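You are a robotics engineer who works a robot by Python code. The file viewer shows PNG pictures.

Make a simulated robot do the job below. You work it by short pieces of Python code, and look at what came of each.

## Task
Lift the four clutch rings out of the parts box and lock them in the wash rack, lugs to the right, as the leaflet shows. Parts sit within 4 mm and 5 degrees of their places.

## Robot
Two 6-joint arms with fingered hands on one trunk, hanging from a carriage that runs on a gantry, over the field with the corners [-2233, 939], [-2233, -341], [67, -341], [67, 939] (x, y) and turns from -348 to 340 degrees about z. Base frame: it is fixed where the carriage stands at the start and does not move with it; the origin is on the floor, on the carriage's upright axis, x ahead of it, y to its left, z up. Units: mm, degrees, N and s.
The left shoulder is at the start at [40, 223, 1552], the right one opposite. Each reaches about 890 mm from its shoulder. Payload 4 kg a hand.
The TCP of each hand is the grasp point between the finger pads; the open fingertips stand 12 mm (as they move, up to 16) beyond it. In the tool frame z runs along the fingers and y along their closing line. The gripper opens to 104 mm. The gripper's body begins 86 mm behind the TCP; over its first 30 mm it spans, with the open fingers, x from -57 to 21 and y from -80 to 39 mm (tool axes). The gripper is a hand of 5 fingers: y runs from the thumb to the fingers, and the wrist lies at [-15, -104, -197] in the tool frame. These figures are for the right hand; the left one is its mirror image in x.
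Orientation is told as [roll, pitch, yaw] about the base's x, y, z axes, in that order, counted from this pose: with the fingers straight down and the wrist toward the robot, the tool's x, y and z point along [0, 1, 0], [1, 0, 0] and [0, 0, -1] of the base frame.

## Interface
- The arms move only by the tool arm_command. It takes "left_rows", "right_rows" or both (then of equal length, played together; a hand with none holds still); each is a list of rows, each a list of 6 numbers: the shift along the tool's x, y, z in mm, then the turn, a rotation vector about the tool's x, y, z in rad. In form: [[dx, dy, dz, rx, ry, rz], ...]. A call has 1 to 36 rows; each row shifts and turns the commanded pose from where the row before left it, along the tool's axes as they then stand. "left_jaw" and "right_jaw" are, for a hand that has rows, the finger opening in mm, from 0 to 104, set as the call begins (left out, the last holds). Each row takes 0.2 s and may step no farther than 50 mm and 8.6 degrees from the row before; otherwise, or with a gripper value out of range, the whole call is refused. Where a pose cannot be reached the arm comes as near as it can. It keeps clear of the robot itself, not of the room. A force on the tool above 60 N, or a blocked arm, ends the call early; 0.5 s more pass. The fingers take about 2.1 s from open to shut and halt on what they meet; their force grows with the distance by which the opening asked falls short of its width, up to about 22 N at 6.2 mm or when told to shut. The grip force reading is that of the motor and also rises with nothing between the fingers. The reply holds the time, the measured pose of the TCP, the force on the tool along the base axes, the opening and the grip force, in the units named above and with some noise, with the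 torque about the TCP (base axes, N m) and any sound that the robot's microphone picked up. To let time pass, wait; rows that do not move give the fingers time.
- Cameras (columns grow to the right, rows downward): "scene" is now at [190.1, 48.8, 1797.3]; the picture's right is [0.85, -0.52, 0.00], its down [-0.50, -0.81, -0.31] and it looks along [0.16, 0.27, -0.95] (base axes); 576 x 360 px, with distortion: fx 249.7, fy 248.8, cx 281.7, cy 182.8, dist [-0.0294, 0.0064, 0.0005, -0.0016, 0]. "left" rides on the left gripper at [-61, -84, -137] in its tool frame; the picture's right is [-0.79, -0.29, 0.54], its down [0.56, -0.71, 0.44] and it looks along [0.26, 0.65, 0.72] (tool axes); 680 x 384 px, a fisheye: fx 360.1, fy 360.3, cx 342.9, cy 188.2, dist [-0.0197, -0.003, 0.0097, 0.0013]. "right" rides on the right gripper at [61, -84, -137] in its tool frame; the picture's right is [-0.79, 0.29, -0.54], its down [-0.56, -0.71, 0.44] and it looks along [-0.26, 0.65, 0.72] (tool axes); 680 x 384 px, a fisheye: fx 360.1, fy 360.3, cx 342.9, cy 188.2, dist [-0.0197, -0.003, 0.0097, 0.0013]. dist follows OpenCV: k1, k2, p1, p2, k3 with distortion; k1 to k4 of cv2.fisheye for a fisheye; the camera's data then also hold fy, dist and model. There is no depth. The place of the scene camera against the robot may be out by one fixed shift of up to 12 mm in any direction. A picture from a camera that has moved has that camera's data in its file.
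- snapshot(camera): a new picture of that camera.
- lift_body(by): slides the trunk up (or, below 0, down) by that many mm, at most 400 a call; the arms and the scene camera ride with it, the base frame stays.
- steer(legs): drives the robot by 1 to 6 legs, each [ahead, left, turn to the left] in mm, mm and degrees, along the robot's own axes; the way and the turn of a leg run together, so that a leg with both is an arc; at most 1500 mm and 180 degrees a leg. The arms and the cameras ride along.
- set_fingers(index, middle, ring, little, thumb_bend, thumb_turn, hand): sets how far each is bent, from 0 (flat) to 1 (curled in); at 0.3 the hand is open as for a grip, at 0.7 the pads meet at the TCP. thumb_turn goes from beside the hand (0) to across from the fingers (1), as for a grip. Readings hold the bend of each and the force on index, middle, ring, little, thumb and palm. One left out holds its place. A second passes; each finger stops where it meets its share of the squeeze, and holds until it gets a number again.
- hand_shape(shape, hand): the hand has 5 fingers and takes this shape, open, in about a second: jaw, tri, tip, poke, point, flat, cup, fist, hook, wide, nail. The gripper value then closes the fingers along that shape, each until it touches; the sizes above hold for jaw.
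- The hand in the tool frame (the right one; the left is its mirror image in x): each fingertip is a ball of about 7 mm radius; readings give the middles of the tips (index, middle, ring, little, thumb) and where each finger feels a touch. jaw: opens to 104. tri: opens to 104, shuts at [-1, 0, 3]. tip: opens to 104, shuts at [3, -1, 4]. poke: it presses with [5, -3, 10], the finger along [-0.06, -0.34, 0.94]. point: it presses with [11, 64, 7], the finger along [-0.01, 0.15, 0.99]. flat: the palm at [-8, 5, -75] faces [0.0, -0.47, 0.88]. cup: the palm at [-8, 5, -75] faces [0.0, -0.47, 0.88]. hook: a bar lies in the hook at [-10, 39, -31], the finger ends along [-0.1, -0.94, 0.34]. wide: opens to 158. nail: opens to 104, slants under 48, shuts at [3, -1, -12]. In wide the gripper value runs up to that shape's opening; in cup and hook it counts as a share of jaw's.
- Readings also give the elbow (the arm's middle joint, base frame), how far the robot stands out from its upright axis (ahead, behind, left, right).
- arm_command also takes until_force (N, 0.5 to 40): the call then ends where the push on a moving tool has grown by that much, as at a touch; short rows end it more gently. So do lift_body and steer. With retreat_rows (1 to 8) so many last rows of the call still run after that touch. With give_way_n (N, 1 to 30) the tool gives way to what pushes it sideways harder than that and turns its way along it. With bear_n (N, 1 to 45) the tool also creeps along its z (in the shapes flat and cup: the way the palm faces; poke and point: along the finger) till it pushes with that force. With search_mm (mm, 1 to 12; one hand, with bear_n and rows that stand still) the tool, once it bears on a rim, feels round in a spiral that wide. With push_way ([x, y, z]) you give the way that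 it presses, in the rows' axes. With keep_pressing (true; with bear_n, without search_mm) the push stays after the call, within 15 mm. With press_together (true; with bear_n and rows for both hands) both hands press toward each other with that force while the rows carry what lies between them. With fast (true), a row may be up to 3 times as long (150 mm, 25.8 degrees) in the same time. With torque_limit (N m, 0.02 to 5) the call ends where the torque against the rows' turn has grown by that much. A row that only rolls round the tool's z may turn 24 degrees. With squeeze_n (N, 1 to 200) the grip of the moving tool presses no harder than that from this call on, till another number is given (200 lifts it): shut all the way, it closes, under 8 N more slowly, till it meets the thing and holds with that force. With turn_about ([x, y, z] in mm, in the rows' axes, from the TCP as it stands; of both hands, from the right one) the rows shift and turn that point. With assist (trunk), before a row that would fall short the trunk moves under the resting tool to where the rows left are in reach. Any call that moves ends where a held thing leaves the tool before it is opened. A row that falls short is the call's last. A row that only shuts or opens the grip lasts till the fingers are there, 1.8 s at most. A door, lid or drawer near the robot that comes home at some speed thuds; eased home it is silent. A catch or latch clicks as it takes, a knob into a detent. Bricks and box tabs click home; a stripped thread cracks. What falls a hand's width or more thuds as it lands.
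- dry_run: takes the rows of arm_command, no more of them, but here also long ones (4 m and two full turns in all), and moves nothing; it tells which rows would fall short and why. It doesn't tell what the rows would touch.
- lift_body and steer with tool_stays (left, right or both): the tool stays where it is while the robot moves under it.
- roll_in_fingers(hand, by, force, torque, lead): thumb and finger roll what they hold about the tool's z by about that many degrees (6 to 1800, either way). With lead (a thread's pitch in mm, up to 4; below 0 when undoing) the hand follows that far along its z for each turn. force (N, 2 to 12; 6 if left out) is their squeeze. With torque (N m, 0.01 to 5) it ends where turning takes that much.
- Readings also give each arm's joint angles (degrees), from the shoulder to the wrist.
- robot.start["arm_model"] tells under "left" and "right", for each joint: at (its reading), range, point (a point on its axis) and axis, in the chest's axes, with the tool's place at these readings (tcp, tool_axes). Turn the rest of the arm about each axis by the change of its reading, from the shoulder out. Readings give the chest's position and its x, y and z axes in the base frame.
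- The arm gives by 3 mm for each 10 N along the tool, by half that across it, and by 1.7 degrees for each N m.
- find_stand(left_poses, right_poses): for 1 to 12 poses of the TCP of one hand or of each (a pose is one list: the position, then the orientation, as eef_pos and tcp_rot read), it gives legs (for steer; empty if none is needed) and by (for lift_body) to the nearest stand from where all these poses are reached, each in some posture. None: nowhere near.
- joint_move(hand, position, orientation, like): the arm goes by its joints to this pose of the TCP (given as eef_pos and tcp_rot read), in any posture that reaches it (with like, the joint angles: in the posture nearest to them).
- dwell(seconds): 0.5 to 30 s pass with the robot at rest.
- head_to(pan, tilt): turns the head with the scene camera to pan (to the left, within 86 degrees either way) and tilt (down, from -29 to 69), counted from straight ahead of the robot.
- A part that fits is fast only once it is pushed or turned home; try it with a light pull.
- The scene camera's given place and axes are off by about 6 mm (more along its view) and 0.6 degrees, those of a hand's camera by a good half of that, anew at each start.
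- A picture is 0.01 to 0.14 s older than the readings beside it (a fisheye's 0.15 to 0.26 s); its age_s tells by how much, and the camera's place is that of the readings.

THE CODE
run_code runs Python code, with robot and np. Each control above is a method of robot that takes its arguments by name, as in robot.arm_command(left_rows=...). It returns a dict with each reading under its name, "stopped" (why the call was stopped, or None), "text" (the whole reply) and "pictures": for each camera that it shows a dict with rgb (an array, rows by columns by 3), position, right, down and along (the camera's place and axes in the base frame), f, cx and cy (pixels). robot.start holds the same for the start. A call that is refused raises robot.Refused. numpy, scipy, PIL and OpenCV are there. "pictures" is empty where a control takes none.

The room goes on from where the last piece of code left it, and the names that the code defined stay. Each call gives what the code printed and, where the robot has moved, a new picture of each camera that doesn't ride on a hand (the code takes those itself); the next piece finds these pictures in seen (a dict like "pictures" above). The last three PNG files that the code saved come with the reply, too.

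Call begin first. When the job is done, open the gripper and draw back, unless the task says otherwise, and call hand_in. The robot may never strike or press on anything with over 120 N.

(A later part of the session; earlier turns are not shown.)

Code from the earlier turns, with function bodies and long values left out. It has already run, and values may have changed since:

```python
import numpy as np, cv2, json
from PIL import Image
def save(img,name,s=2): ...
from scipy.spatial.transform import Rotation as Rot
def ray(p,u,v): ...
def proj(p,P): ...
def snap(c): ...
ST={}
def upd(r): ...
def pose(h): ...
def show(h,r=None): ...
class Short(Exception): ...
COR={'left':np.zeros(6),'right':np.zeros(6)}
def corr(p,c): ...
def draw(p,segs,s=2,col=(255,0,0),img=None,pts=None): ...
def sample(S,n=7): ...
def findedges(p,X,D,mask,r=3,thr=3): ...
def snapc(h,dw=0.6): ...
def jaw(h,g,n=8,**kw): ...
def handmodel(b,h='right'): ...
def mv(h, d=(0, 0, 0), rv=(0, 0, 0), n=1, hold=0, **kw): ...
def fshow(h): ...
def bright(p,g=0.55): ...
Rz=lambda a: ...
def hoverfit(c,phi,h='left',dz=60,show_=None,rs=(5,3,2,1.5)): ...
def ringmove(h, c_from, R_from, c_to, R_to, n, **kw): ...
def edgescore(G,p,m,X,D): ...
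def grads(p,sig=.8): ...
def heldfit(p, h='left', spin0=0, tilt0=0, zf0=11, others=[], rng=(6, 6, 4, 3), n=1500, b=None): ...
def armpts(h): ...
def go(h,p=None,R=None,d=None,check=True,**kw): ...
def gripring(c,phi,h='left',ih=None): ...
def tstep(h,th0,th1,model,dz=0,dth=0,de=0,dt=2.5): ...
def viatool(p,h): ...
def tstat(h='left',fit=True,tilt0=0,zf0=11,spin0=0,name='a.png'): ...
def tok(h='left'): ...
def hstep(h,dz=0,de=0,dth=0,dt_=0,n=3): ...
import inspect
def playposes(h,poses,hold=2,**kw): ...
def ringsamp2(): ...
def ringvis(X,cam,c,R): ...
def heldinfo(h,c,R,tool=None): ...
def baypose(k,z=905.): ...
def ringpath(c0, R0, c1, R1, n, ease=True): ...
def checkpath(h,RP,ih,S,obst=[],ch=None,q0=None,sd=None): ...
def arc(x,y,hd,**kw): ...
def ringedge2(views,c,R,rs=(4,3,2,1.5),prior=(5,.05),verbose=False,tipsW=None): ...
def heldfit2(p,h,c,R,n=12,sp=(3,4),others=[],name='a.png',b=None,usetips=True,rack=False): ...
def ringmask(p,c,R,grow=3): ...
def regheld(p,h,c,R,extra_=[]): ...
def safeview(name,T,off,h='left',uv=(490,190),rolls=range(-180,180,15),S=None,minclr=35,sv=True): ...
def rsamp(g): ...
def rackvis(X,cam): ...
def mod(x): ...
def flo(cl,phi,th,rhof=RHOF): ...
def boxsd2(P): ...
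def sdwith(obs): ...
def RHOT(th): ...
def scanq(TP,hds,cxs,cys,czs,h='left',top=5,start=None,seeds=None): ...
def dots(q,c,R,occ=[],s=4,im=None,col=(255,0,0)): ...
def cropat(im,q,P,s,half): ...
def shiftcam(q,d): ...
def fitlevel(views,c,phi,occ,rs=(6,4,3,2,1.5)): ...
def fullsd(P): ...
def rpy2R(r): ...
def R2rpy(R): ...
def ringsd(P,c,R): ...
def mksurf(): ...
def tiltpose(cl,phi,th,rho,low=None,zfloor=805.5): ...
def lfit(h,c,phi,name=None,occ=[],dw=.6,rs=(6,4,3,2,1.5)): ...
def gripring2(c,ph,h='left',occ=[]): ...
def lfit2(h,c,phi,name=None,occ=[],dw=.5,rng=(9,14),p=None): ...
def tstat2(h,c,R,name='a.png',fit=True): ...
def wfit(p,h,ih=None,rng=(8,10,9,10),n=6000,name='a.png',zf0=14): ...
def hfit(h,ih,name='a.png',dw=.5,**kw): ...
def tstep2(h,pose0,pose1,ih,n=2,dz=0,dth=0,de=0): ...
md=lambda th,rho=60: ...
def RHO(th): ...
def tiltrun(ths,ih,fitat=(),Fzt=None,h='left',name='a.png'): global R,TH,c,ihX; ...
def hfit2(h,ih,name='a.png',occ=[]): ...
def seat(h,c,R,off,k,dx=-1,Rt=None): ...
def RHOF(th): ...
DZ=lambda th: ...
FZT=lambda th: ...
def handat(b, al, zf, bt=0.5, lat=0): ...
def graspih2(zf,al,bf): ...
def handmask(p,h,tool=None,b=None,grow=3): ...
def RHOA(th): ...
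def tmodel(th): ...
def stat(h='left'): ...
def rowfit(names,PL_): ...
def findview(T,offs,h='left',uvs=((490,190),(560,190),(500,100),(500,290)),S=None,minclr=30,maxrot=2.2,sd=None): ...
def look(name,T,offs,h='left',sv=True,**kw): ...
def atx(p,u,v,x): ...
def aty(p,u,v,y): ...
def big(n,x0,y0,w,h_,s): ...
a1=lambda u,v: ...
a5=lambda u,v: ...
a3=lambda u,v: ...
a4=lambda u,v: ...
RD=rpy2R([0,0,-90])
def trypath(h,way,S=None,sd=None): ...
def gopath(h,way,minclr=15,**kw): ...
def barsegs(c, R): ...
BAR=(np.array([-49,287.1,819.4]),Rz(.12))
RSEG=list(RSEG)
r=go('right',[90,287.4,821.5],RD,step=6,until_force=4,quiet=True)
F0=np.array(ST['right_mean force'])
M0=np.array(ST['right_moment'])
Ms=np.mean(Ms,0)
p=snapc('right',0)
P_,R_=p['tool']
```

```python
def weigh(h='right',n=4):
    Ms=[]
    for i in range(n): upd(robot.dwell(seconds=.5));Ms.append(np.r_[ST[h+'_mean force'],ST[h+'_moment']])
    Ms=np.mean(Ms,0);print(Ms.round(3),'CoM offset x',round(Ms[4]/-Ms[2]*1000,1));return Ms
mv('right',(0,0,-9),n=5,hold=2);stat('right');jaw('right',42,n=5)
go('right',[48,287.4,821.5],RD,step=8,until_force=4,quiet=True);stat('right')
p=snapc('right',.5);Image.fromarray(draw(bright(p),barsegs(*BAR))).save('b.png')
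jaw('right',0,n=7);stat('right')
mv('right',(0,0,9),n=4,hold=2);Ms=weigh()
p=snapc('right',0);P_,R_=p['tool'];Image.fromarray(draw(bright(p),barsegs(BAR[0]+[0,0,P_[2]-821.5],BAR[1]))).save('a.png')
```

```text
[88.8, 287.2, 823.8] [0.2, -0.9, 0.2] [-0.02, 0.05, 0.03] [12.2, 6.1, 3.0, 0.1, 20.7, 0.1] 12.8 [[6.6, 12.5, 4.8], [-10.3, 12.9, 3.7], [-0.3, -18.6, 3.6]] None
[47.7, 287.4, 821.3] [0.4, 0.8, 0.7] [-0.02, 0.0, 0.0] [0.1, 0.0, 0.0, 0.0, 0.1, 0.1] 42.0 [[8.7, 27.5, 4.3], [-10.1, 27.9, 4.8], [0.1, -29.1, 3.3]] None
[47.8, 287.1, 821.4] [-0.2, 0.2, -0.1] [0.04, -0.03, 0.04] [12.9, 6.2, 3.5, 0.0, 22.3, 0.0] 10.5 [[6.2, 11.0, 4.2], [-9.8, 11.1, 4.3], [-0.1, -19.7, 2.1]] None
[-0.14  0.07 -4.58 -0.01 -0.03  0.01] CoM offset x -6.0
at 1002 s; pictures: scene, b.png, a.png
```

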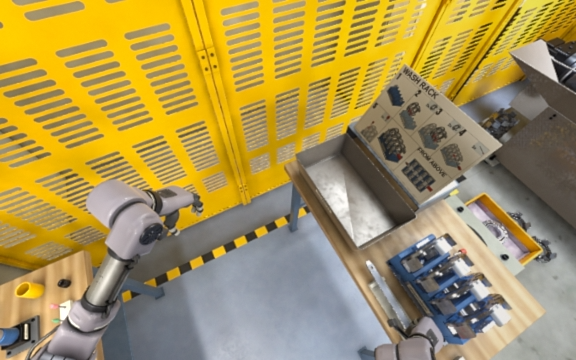

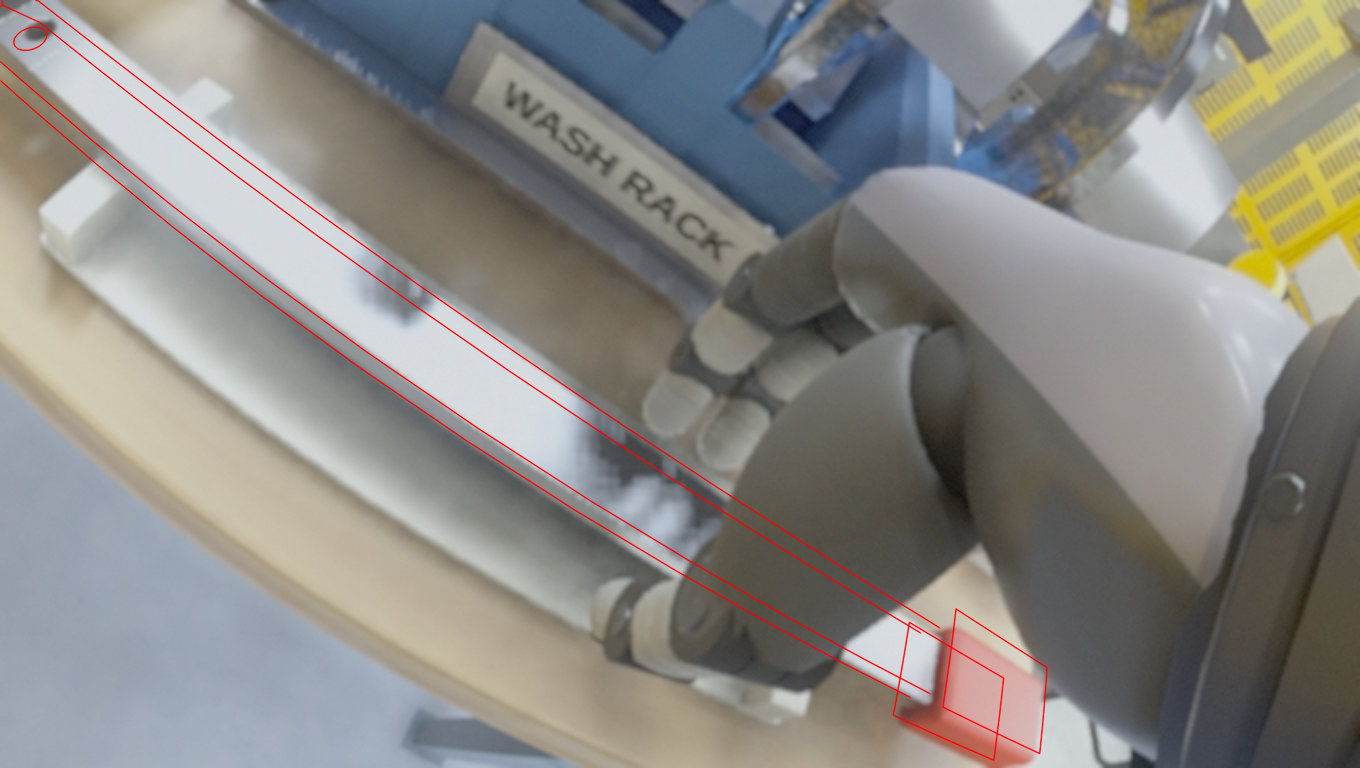

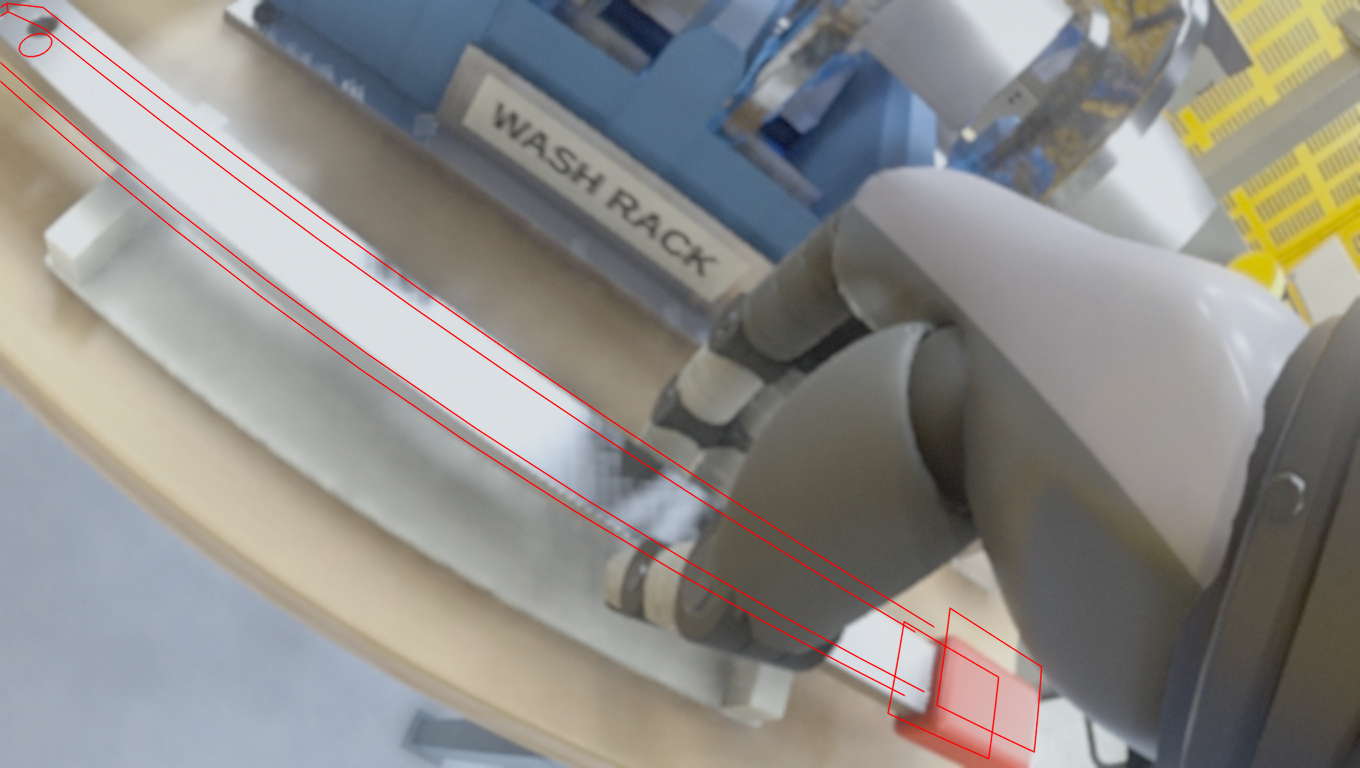

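```python
SB=handmodel([.65]*5,'right')
def smooth(h,p1,R1,n,**kw):
    p0,R0_=pose(h);rv=Rot.from_matrix(R1@R0_.T).as_rotvec();TPs=[]
    for t in np.linspace(0,1,n+1)[1:]:
        s=t*t*(3-2*t);TPs.append((p0+(np.array(p1,float)-p0)*s,Rot.from_rotvec(rv*s).as_matrix()@R0_))
    cl,ok=trypath(h,[(np.array(p1,float),R1)],SB if h=='right' else None)
    if not ok or cl<4: raise Short()
    return playposes(h,TPs,**kw)
smooth('right',[40,295,1045],RD,20);stat('right')
arc(60,680,-68,until_force=10);stat('right');show('left')
p=snapc('right',.6);save(bright(p)['rgb'],'a.png',2)
```

```text
clr 32.9 err 0.0 jump 7 margin 15.1 [-22.   9.   0. 129. -20. -83.  51.]
[39.9, 297.4, 1046.5] [-0.3, 0.2, -5.0] [0.01, -0.03, 0.0] [12.4, 6.2, 1.4, 0.1, 20.7, 0.1] 10.1 [[6.2, 11.0, 4.2], [-9.8, 11.1, 4.3], [1.3, -19.9, 3.7]] None
[] None [55.8, 686.1, -68.1] 1010.8
[-166.7, 248.4, 1046.3] [-0.6, 0.1, -5.3] [-0.05, -0.07, 0.0] [4.6, 7.0, 8.4, 0.1, 22.3, 2.2] 0.0 [[6.0, 1.6, 4.3], [-9.8, 5.0, 4.8], [2.2, -7.7, 1.8]] None
left pos [513.0, 437.7, 1113.6] rot [0.1, 10.1, -83.2] F [0.3, 0.2, 0.0] M [0.01, 0.02, -0.01] gap 56.7 gf 0.0 J [-3.1, 29.0, 0.0, 130.8, 31.7, -95.2, 5.6] stopped None
at 1011 s; pictures: scene, a.png
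```

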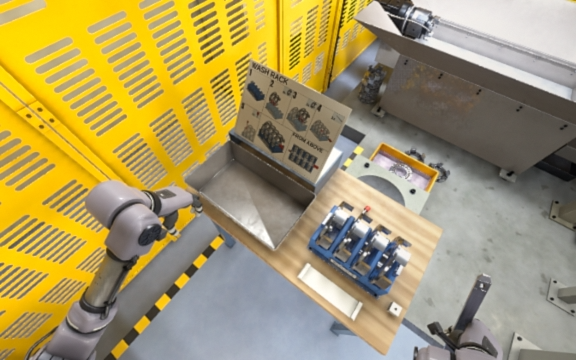

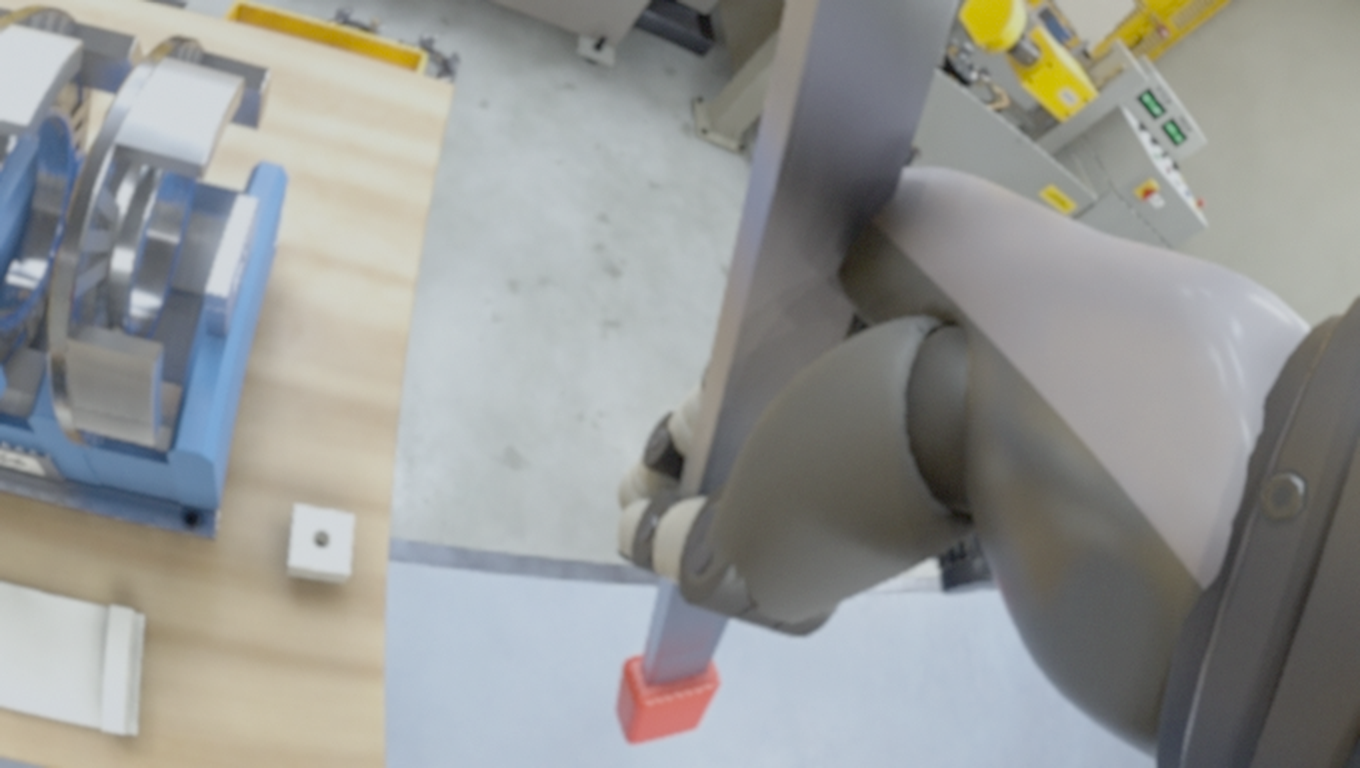

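```python
fshow('right');print(ST['right_touch'],ST['right_bend'])
pR=p
def sdR(P):
    S=np.concatenate(list(handmodel(ST['right_bend'][:5],'right').values()));P_,R_=pose('right');X=S[:,:3]@R_.T+P_
    return (np.linalg.norm(P[:,None]-X[None],axis=2)-S[:,3]).min(1)
q=look('k1',[-160,245,1070],[(330,120,40),(380,150,80),(420,160,120)],minclr=60,sd=lambda P:np.minimum(fullsd(P),sdR(P)-100),uvs=((490,190),(540,190)))
upd(robot.head_to(pan=-20,tilt=62));sS=snap('scene');save(sS['rgb'],'b.png',3);fshow('right')
```

```text
right pos [-166.4, 248.5, 1046.2] rot [0.1, 0.0, -115.6] F [-0.2, 0.0, -4.4] M [-0.03, -0.06, 0.01] gap 0.0 gf 21.8 J [-22.4, 8.8, 0.0, 129.1, -20.6, -83.1, 50.9] stopped None
   ff [4.6, 7.3, 8.4, 0.0, 22.6, 2.3] tips [[6.0, 2.0, 4.0], [-9.8, 5.0, 4.8], [-26.7, 9.2, -0.6], [-42.8, 0.4, -11.8], [2.2, -7.7, 1.8]]
[[5.9, 13.2, -50.6], [-11.0, 1.4, 3.3], [-23.5, 6.7, 1.3], None, [0.0, -6.8, -4.8]] [0.7, 0.7, 0.69, 0.72, 0.68, 1.0]
no view {'clr': 27, 'ik': 44} 0
right pos [-166.4, 248.5, 1046.2] rot [0.1, 0.0, -115.6] F [-0.1, 0.8, -4.1] M [-0.06, -0.08, 0.01] gap 0.0 gf 21.7 J [-22.4, 8.8, 0.0, 129.1, -20.6, -83.1, 50.9] stopped None
   ff [5.0, 8.2, 9.1, 0.0, 23.7, 2.6] tips [[6.0, 2.0, 4.0], [-9.8, 5.0, 4.8], [-26.5, 9.7, 1.0], [-42.8, 0.4, -11.8], [0.7, -6.5, 2.4]]
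at 1013 s; pictures: scene, b.png
```

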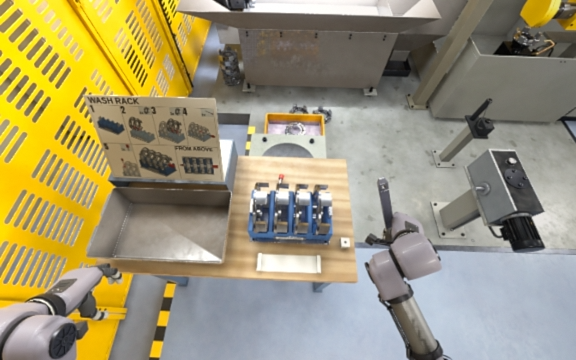

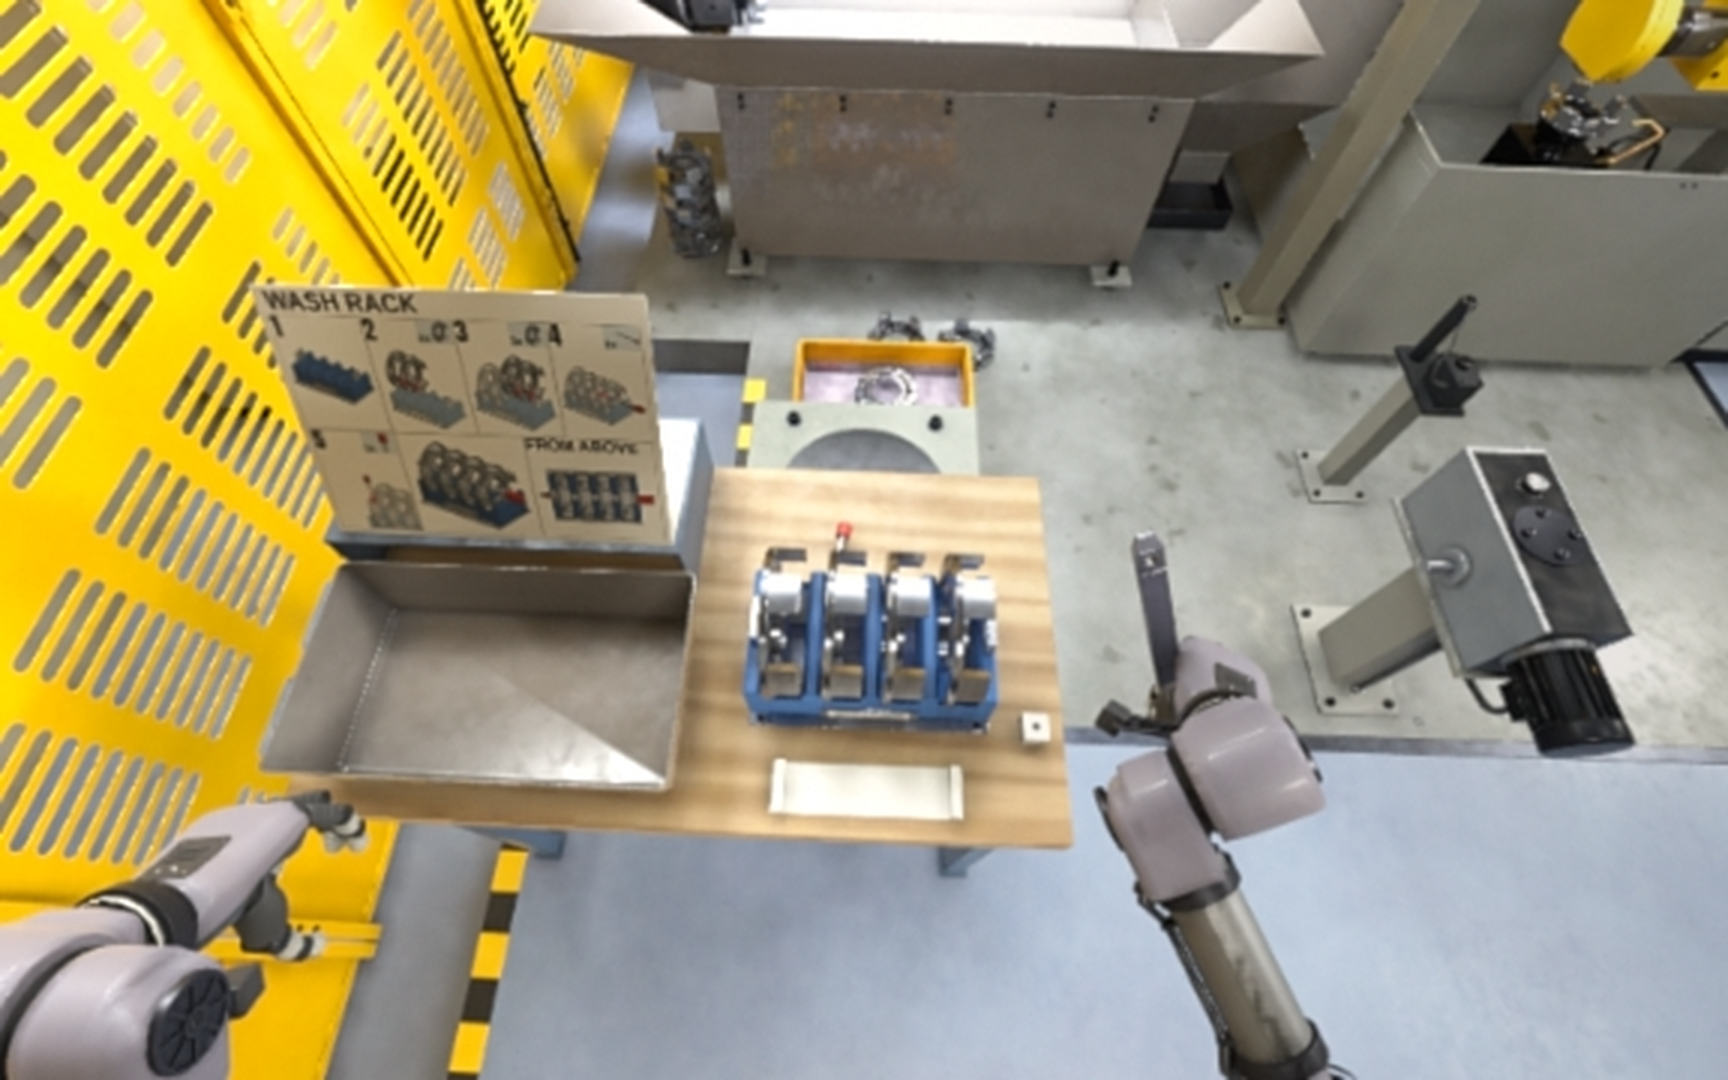

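```python
pR=snapc('right',0);Image.fromarray(cv2.resize(bright(pR)['rgb'][260:384,280:400],None,fx=8,fy=8,interpolation=cv2.INTER_CUBIC)).save('a.png')
Image.fromarray(cv2.resize(sS['rgb'][168:248,350:430],None,fx=12,fy=12,interpolation=cv2.INTER_CUBIC)).save('b.png')
Image.fromarray(draw(bright(pR),[])).save('c.png')
```

```text
at 1013 s; pictures: a.png, b.png, c.png
```

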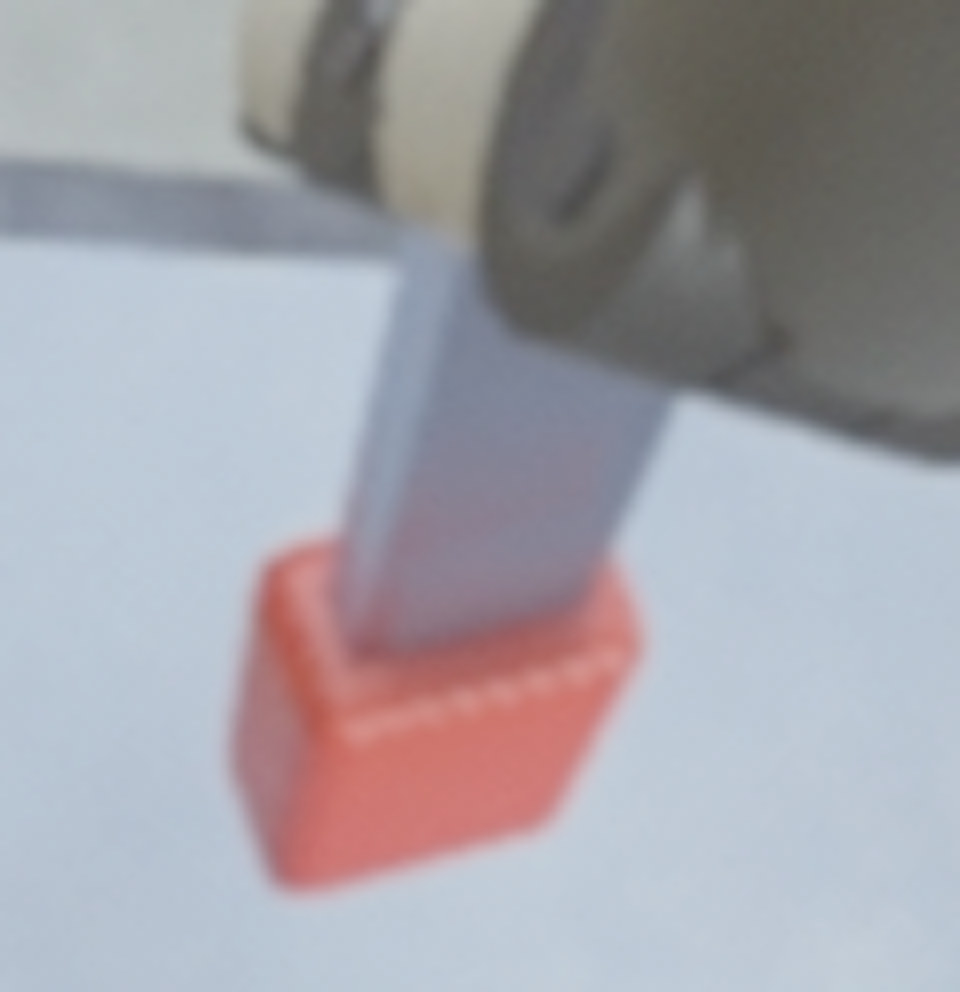

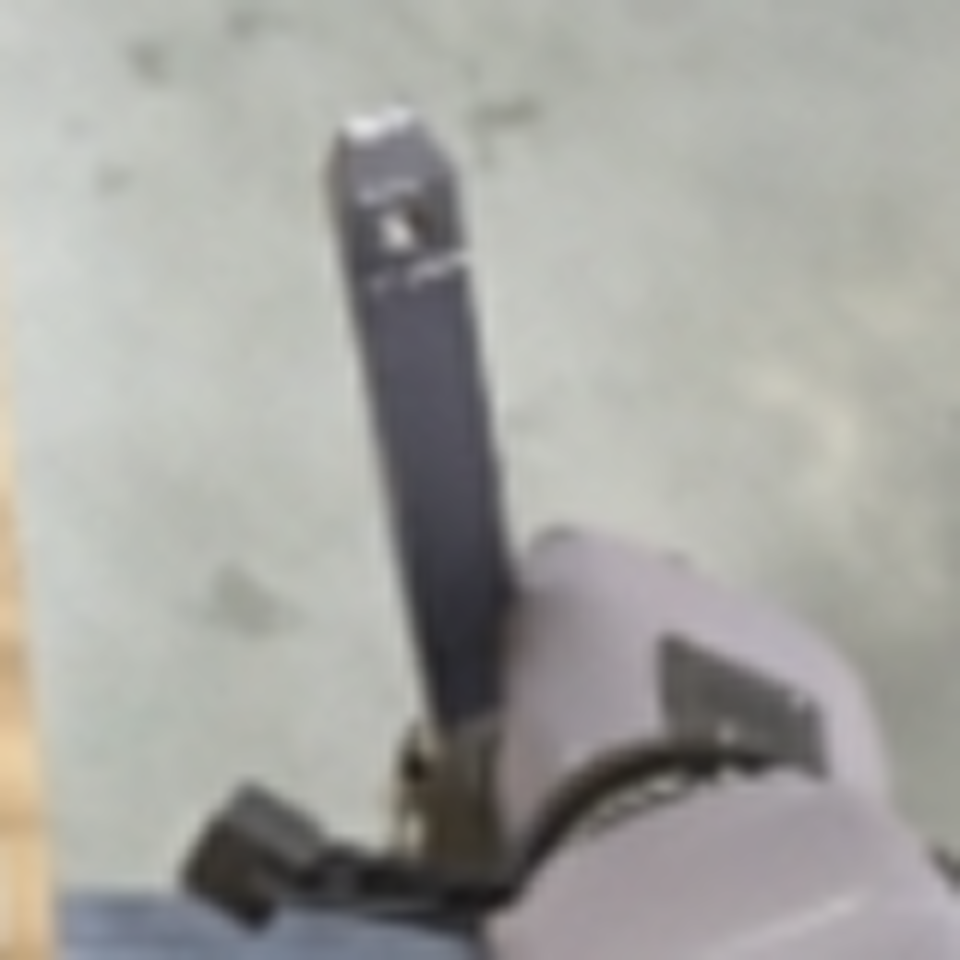

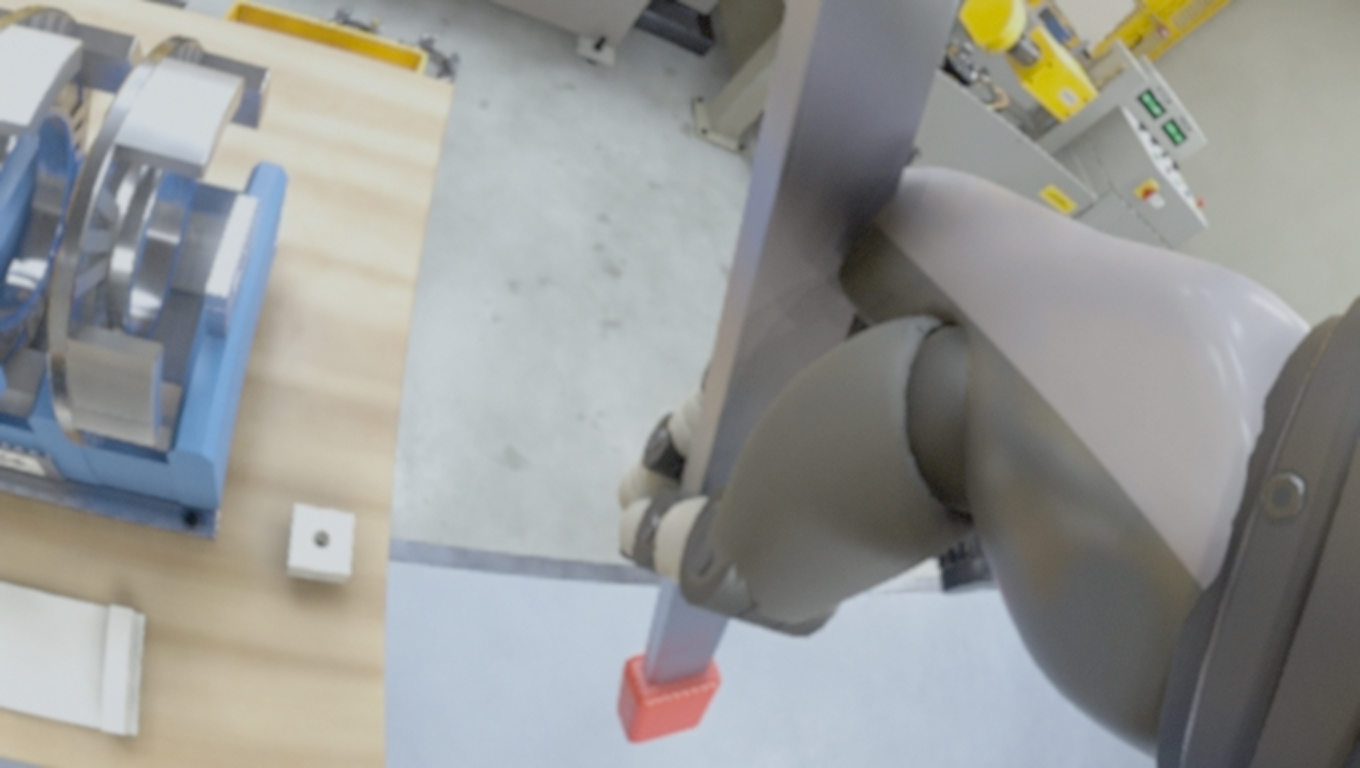

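```python
import inspect
pR=snap('right'); sS=snap('scene'); pL=snap('left')
save(bright(pR)['rgb'],'r.png',2); save(sS['rgb'],'s.png',3); save(pL['rgb'],'l.png',2)
print(ST.keys())
```

```text
dict_keys(['stopped', 'text', 'clock', 'left_eef_pos', 'left_tcp_rot', 'left_contact_force', 'left_moment', 'left_finger_gap', 'left_grip_force', 'left_shape', 'left_bend', 'left_finger forces', 'left_fingertips', 'left_joint angles', 'left_elbow', 'right_eef_pos', 'right_tcp_rot', 'right_contact_force', 'right_moment', 'right_finger_gap', 'right_grip_force', 'right_shape', 'right_bend', 'right_finger forces', 'right_fingertips', 'right_joint angles', 'right_elbow', 'trunk travel left (down, up)', 'robot x, y, heading', 'stands out', 'chest position', 'chest axes', 'head pan, tilt', 'arm_model', 'right hand out of reach, approached as far as the arm can', "right joints allow a turn about the tool's z of", 'left_mean force', 'right_mean force', "left joints allow a turn about the tool's z of", 'left hand out of reach, approached as far as the arm can', 'right_touch', 'stopped in row 3 (right hand)', 'stopped in row 1 (right hand)', 'stopped in row 4 (right hand)', 'stopped in row 5 (right hand)', 'stopped in row 6 (right hand)', 'stopped in row 15 (right hand)', 'left_touch', 'stopped in row 7 (left hand)', 'stopped in row 6 (left hand)', 'stopped in row 8 (left hand)', 'stopped in row 4 (left hand)'])
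at 1013 s; pictures: r.png, s.png, l.png
```

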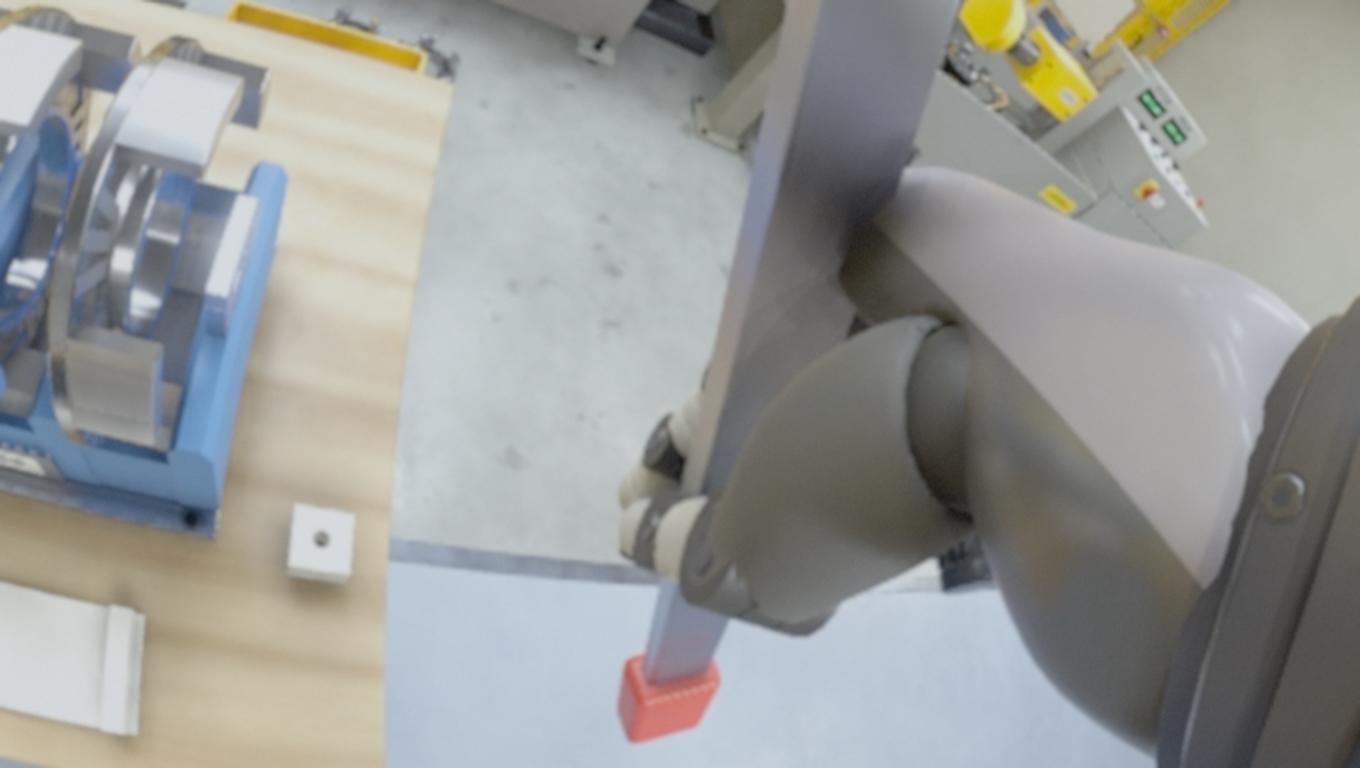

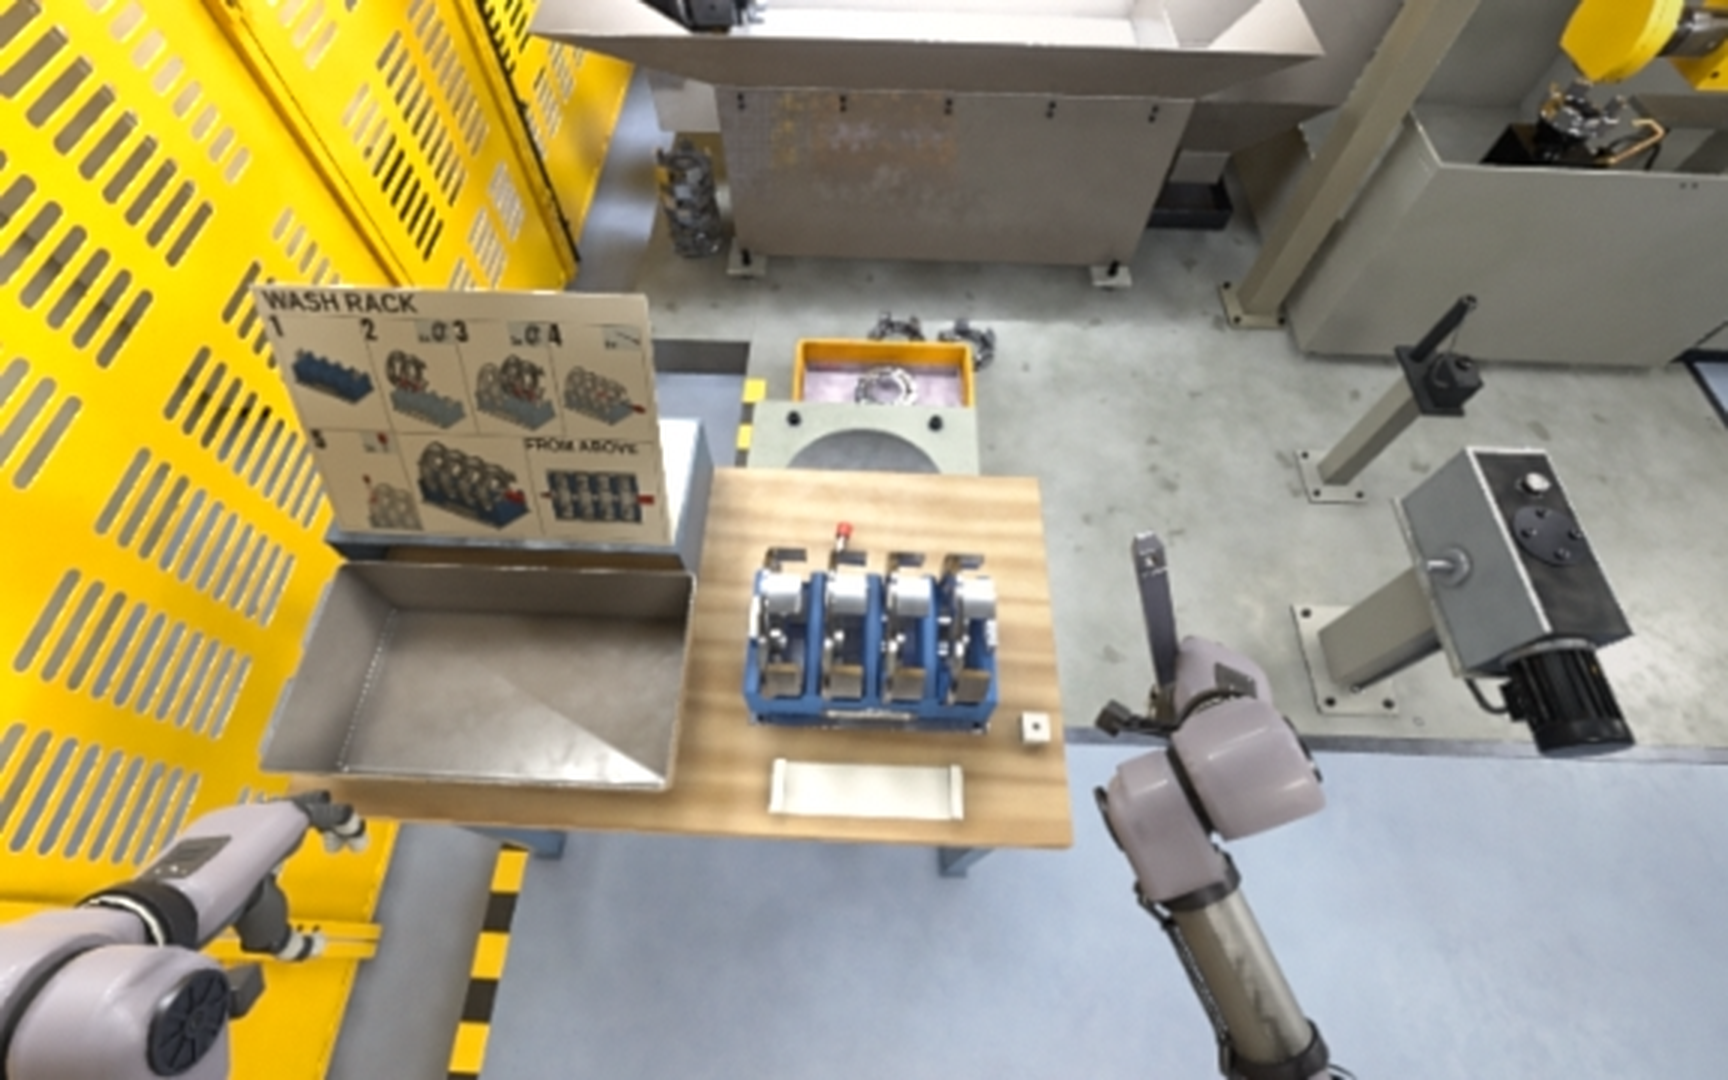

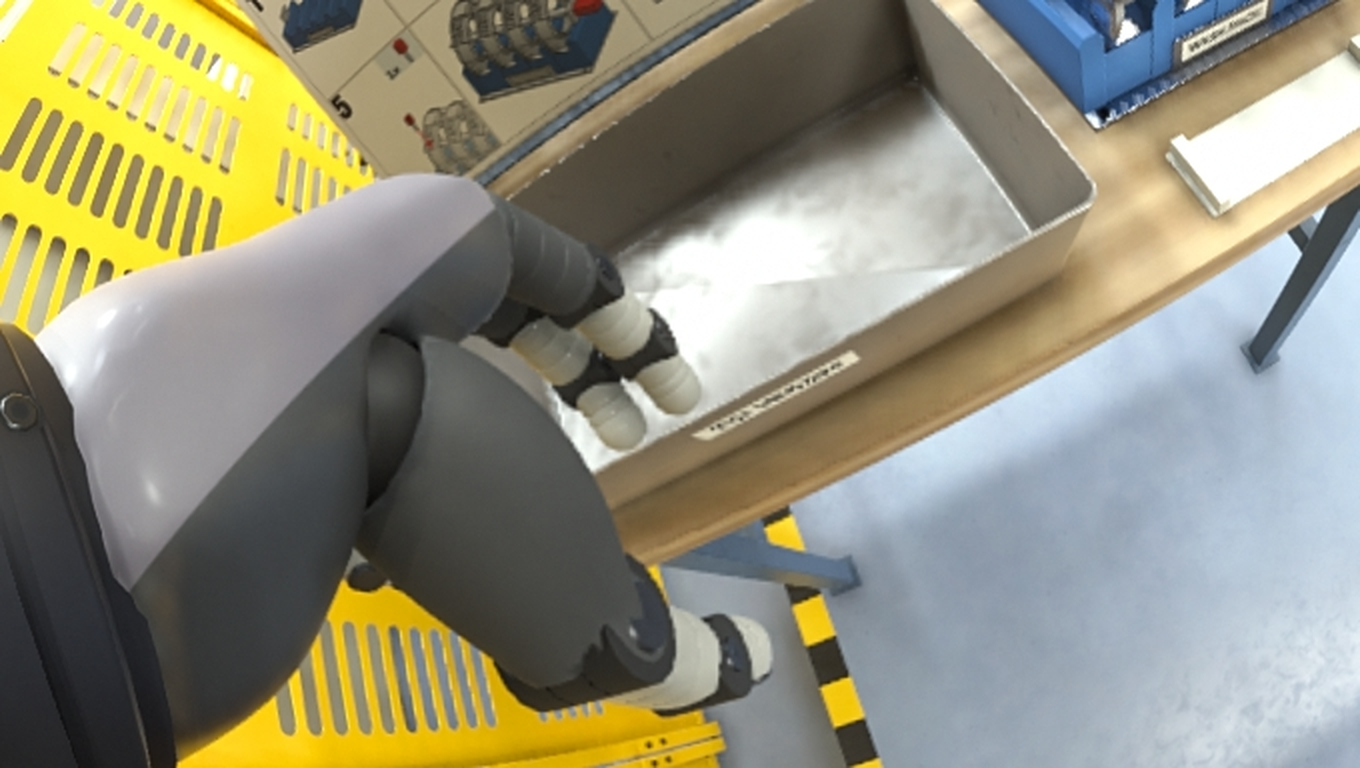

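```python
from scipy.optimize import least_squares
pRc=corr(pR,COR['right'])
print(COR.keys())
p0,R0_=pose('right')
# bar frame: x toward tip, z = flat face normal (toward camera side), y
def res(v,sg=1):
    c=v[:3];R=Rot.from_rotvec(v[3:6]).as_matrix()
    P=np.array([(0,16,-9.5),(0,16,9.5),(0,-16,9.5),(0,-16,-9.5),(-56,16,-9.5),(-56,16,9.5),(-56,-16,9.5)],float)
    U=np.array([(313,331),(322,350),(360,341),(356,330),(309,354),(316,371),(348,363)],float)
    r=list(((proj(pRc,P@R.T+c)-U)*0.5).ravel())
    # edges
    E=[((10.85,-3.9),[(393,0),(372,105),(350,190)]),((10.85,3.9),[(410,0),(385,100),(355,215)]),((-10.85,3.9),[(477,0),(460,72),(363,312)])]
    for (y,z),us in E:
        a=np.array([0,y,z])@R.T+c;d=R[:,0]
        n=np.cross(a-np.array(pRc['position']),d);n/=np.linalg.norm(n)
        for u in us:
            rr=ray(pRc,*u); rr=np.array(rr); rr=rr/np.linalg.norm(rr)
            r.append(360*np.dot(rr,n)*0.5)
    P=np.array([(332,0,0),(306,0,3.9)],float)
    r+=list(((proj(sS,P@R.T+c)-np.array([(381.3,178),(383.3,186.6)]))*0.3).ravel())
    return np.array(r)
print(ray(pRc,300,300))
best=None
for k in range(30):
    x=R0_@np.array([0.5,0.3,-0.8])+np.random.randn(3)*.2;x/=np.linalg.norm(x)
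    z=R0_@np.array([0,-1,0.])+np.random.randn(3)*.4;z-=x*(x@z);z/=np.linalg.norm(z)
    R=np.c_[x,np.cross(z,x),z]
    s=least_squares(res,np.r_[p0-x*110,Rot.from_matrix(R).as_rotvec()],x_scale=[1,1,1,.01,.01,.01],loss='soft_l1')
    if best is None or s.cost<best.cost: best=s
print(best.cost,res(best.x).round(1))
c=best.x[:3];R=Rot.from_rotvec(best.x[3:6]).as_matrix()
print(c,R.round(2));print('tool',(c-p0)@R0_,(R0_.T@R).round(2));print('tcp in bar',(p0-c)@R)
print('ends',c-56*R[:,0],c+332*R[:,0])
save(draw(bright(pRc),barsegs(c,R),2),'r.png',1);save(draw(sS,barsegs(c,R),3),'s.png',1)
```

```text
dict_keys(['left', 'right'])
[-0.44 -0.18 -0.88]
11.611500602888455 [-0.2 -0.8 -1.3  1.2  0.6  0.8 -1.3 -4.8 -0.  -0.9 -0.7  0.4  1.   0.2
 -0.4  0.  -1.8  0.8 -0.1 -1.2 -0.2  2.3 -0.3 -0.2  0.8 -0.3  0.8]
[-222.09  278.99  954.29] [[ 0.39  0.92 -0.06]
 [-0.27  0.17  0.95]
 [ 0.88 -0.35  0.32]]
tool [-63.56  -3.44  91.8 ] [[ 0.47  0.75 -0.46]
 [ 0.08 -0.55 -0.83]
 [-0.88  0.35 -0.32]]
tcp in bar [110.84  13.6   -2.78]
ends [-243.83  294.25  904.99] [ -93.22  188.55 1246.59]
at 1013 s; pictures: r.png, s.png
```

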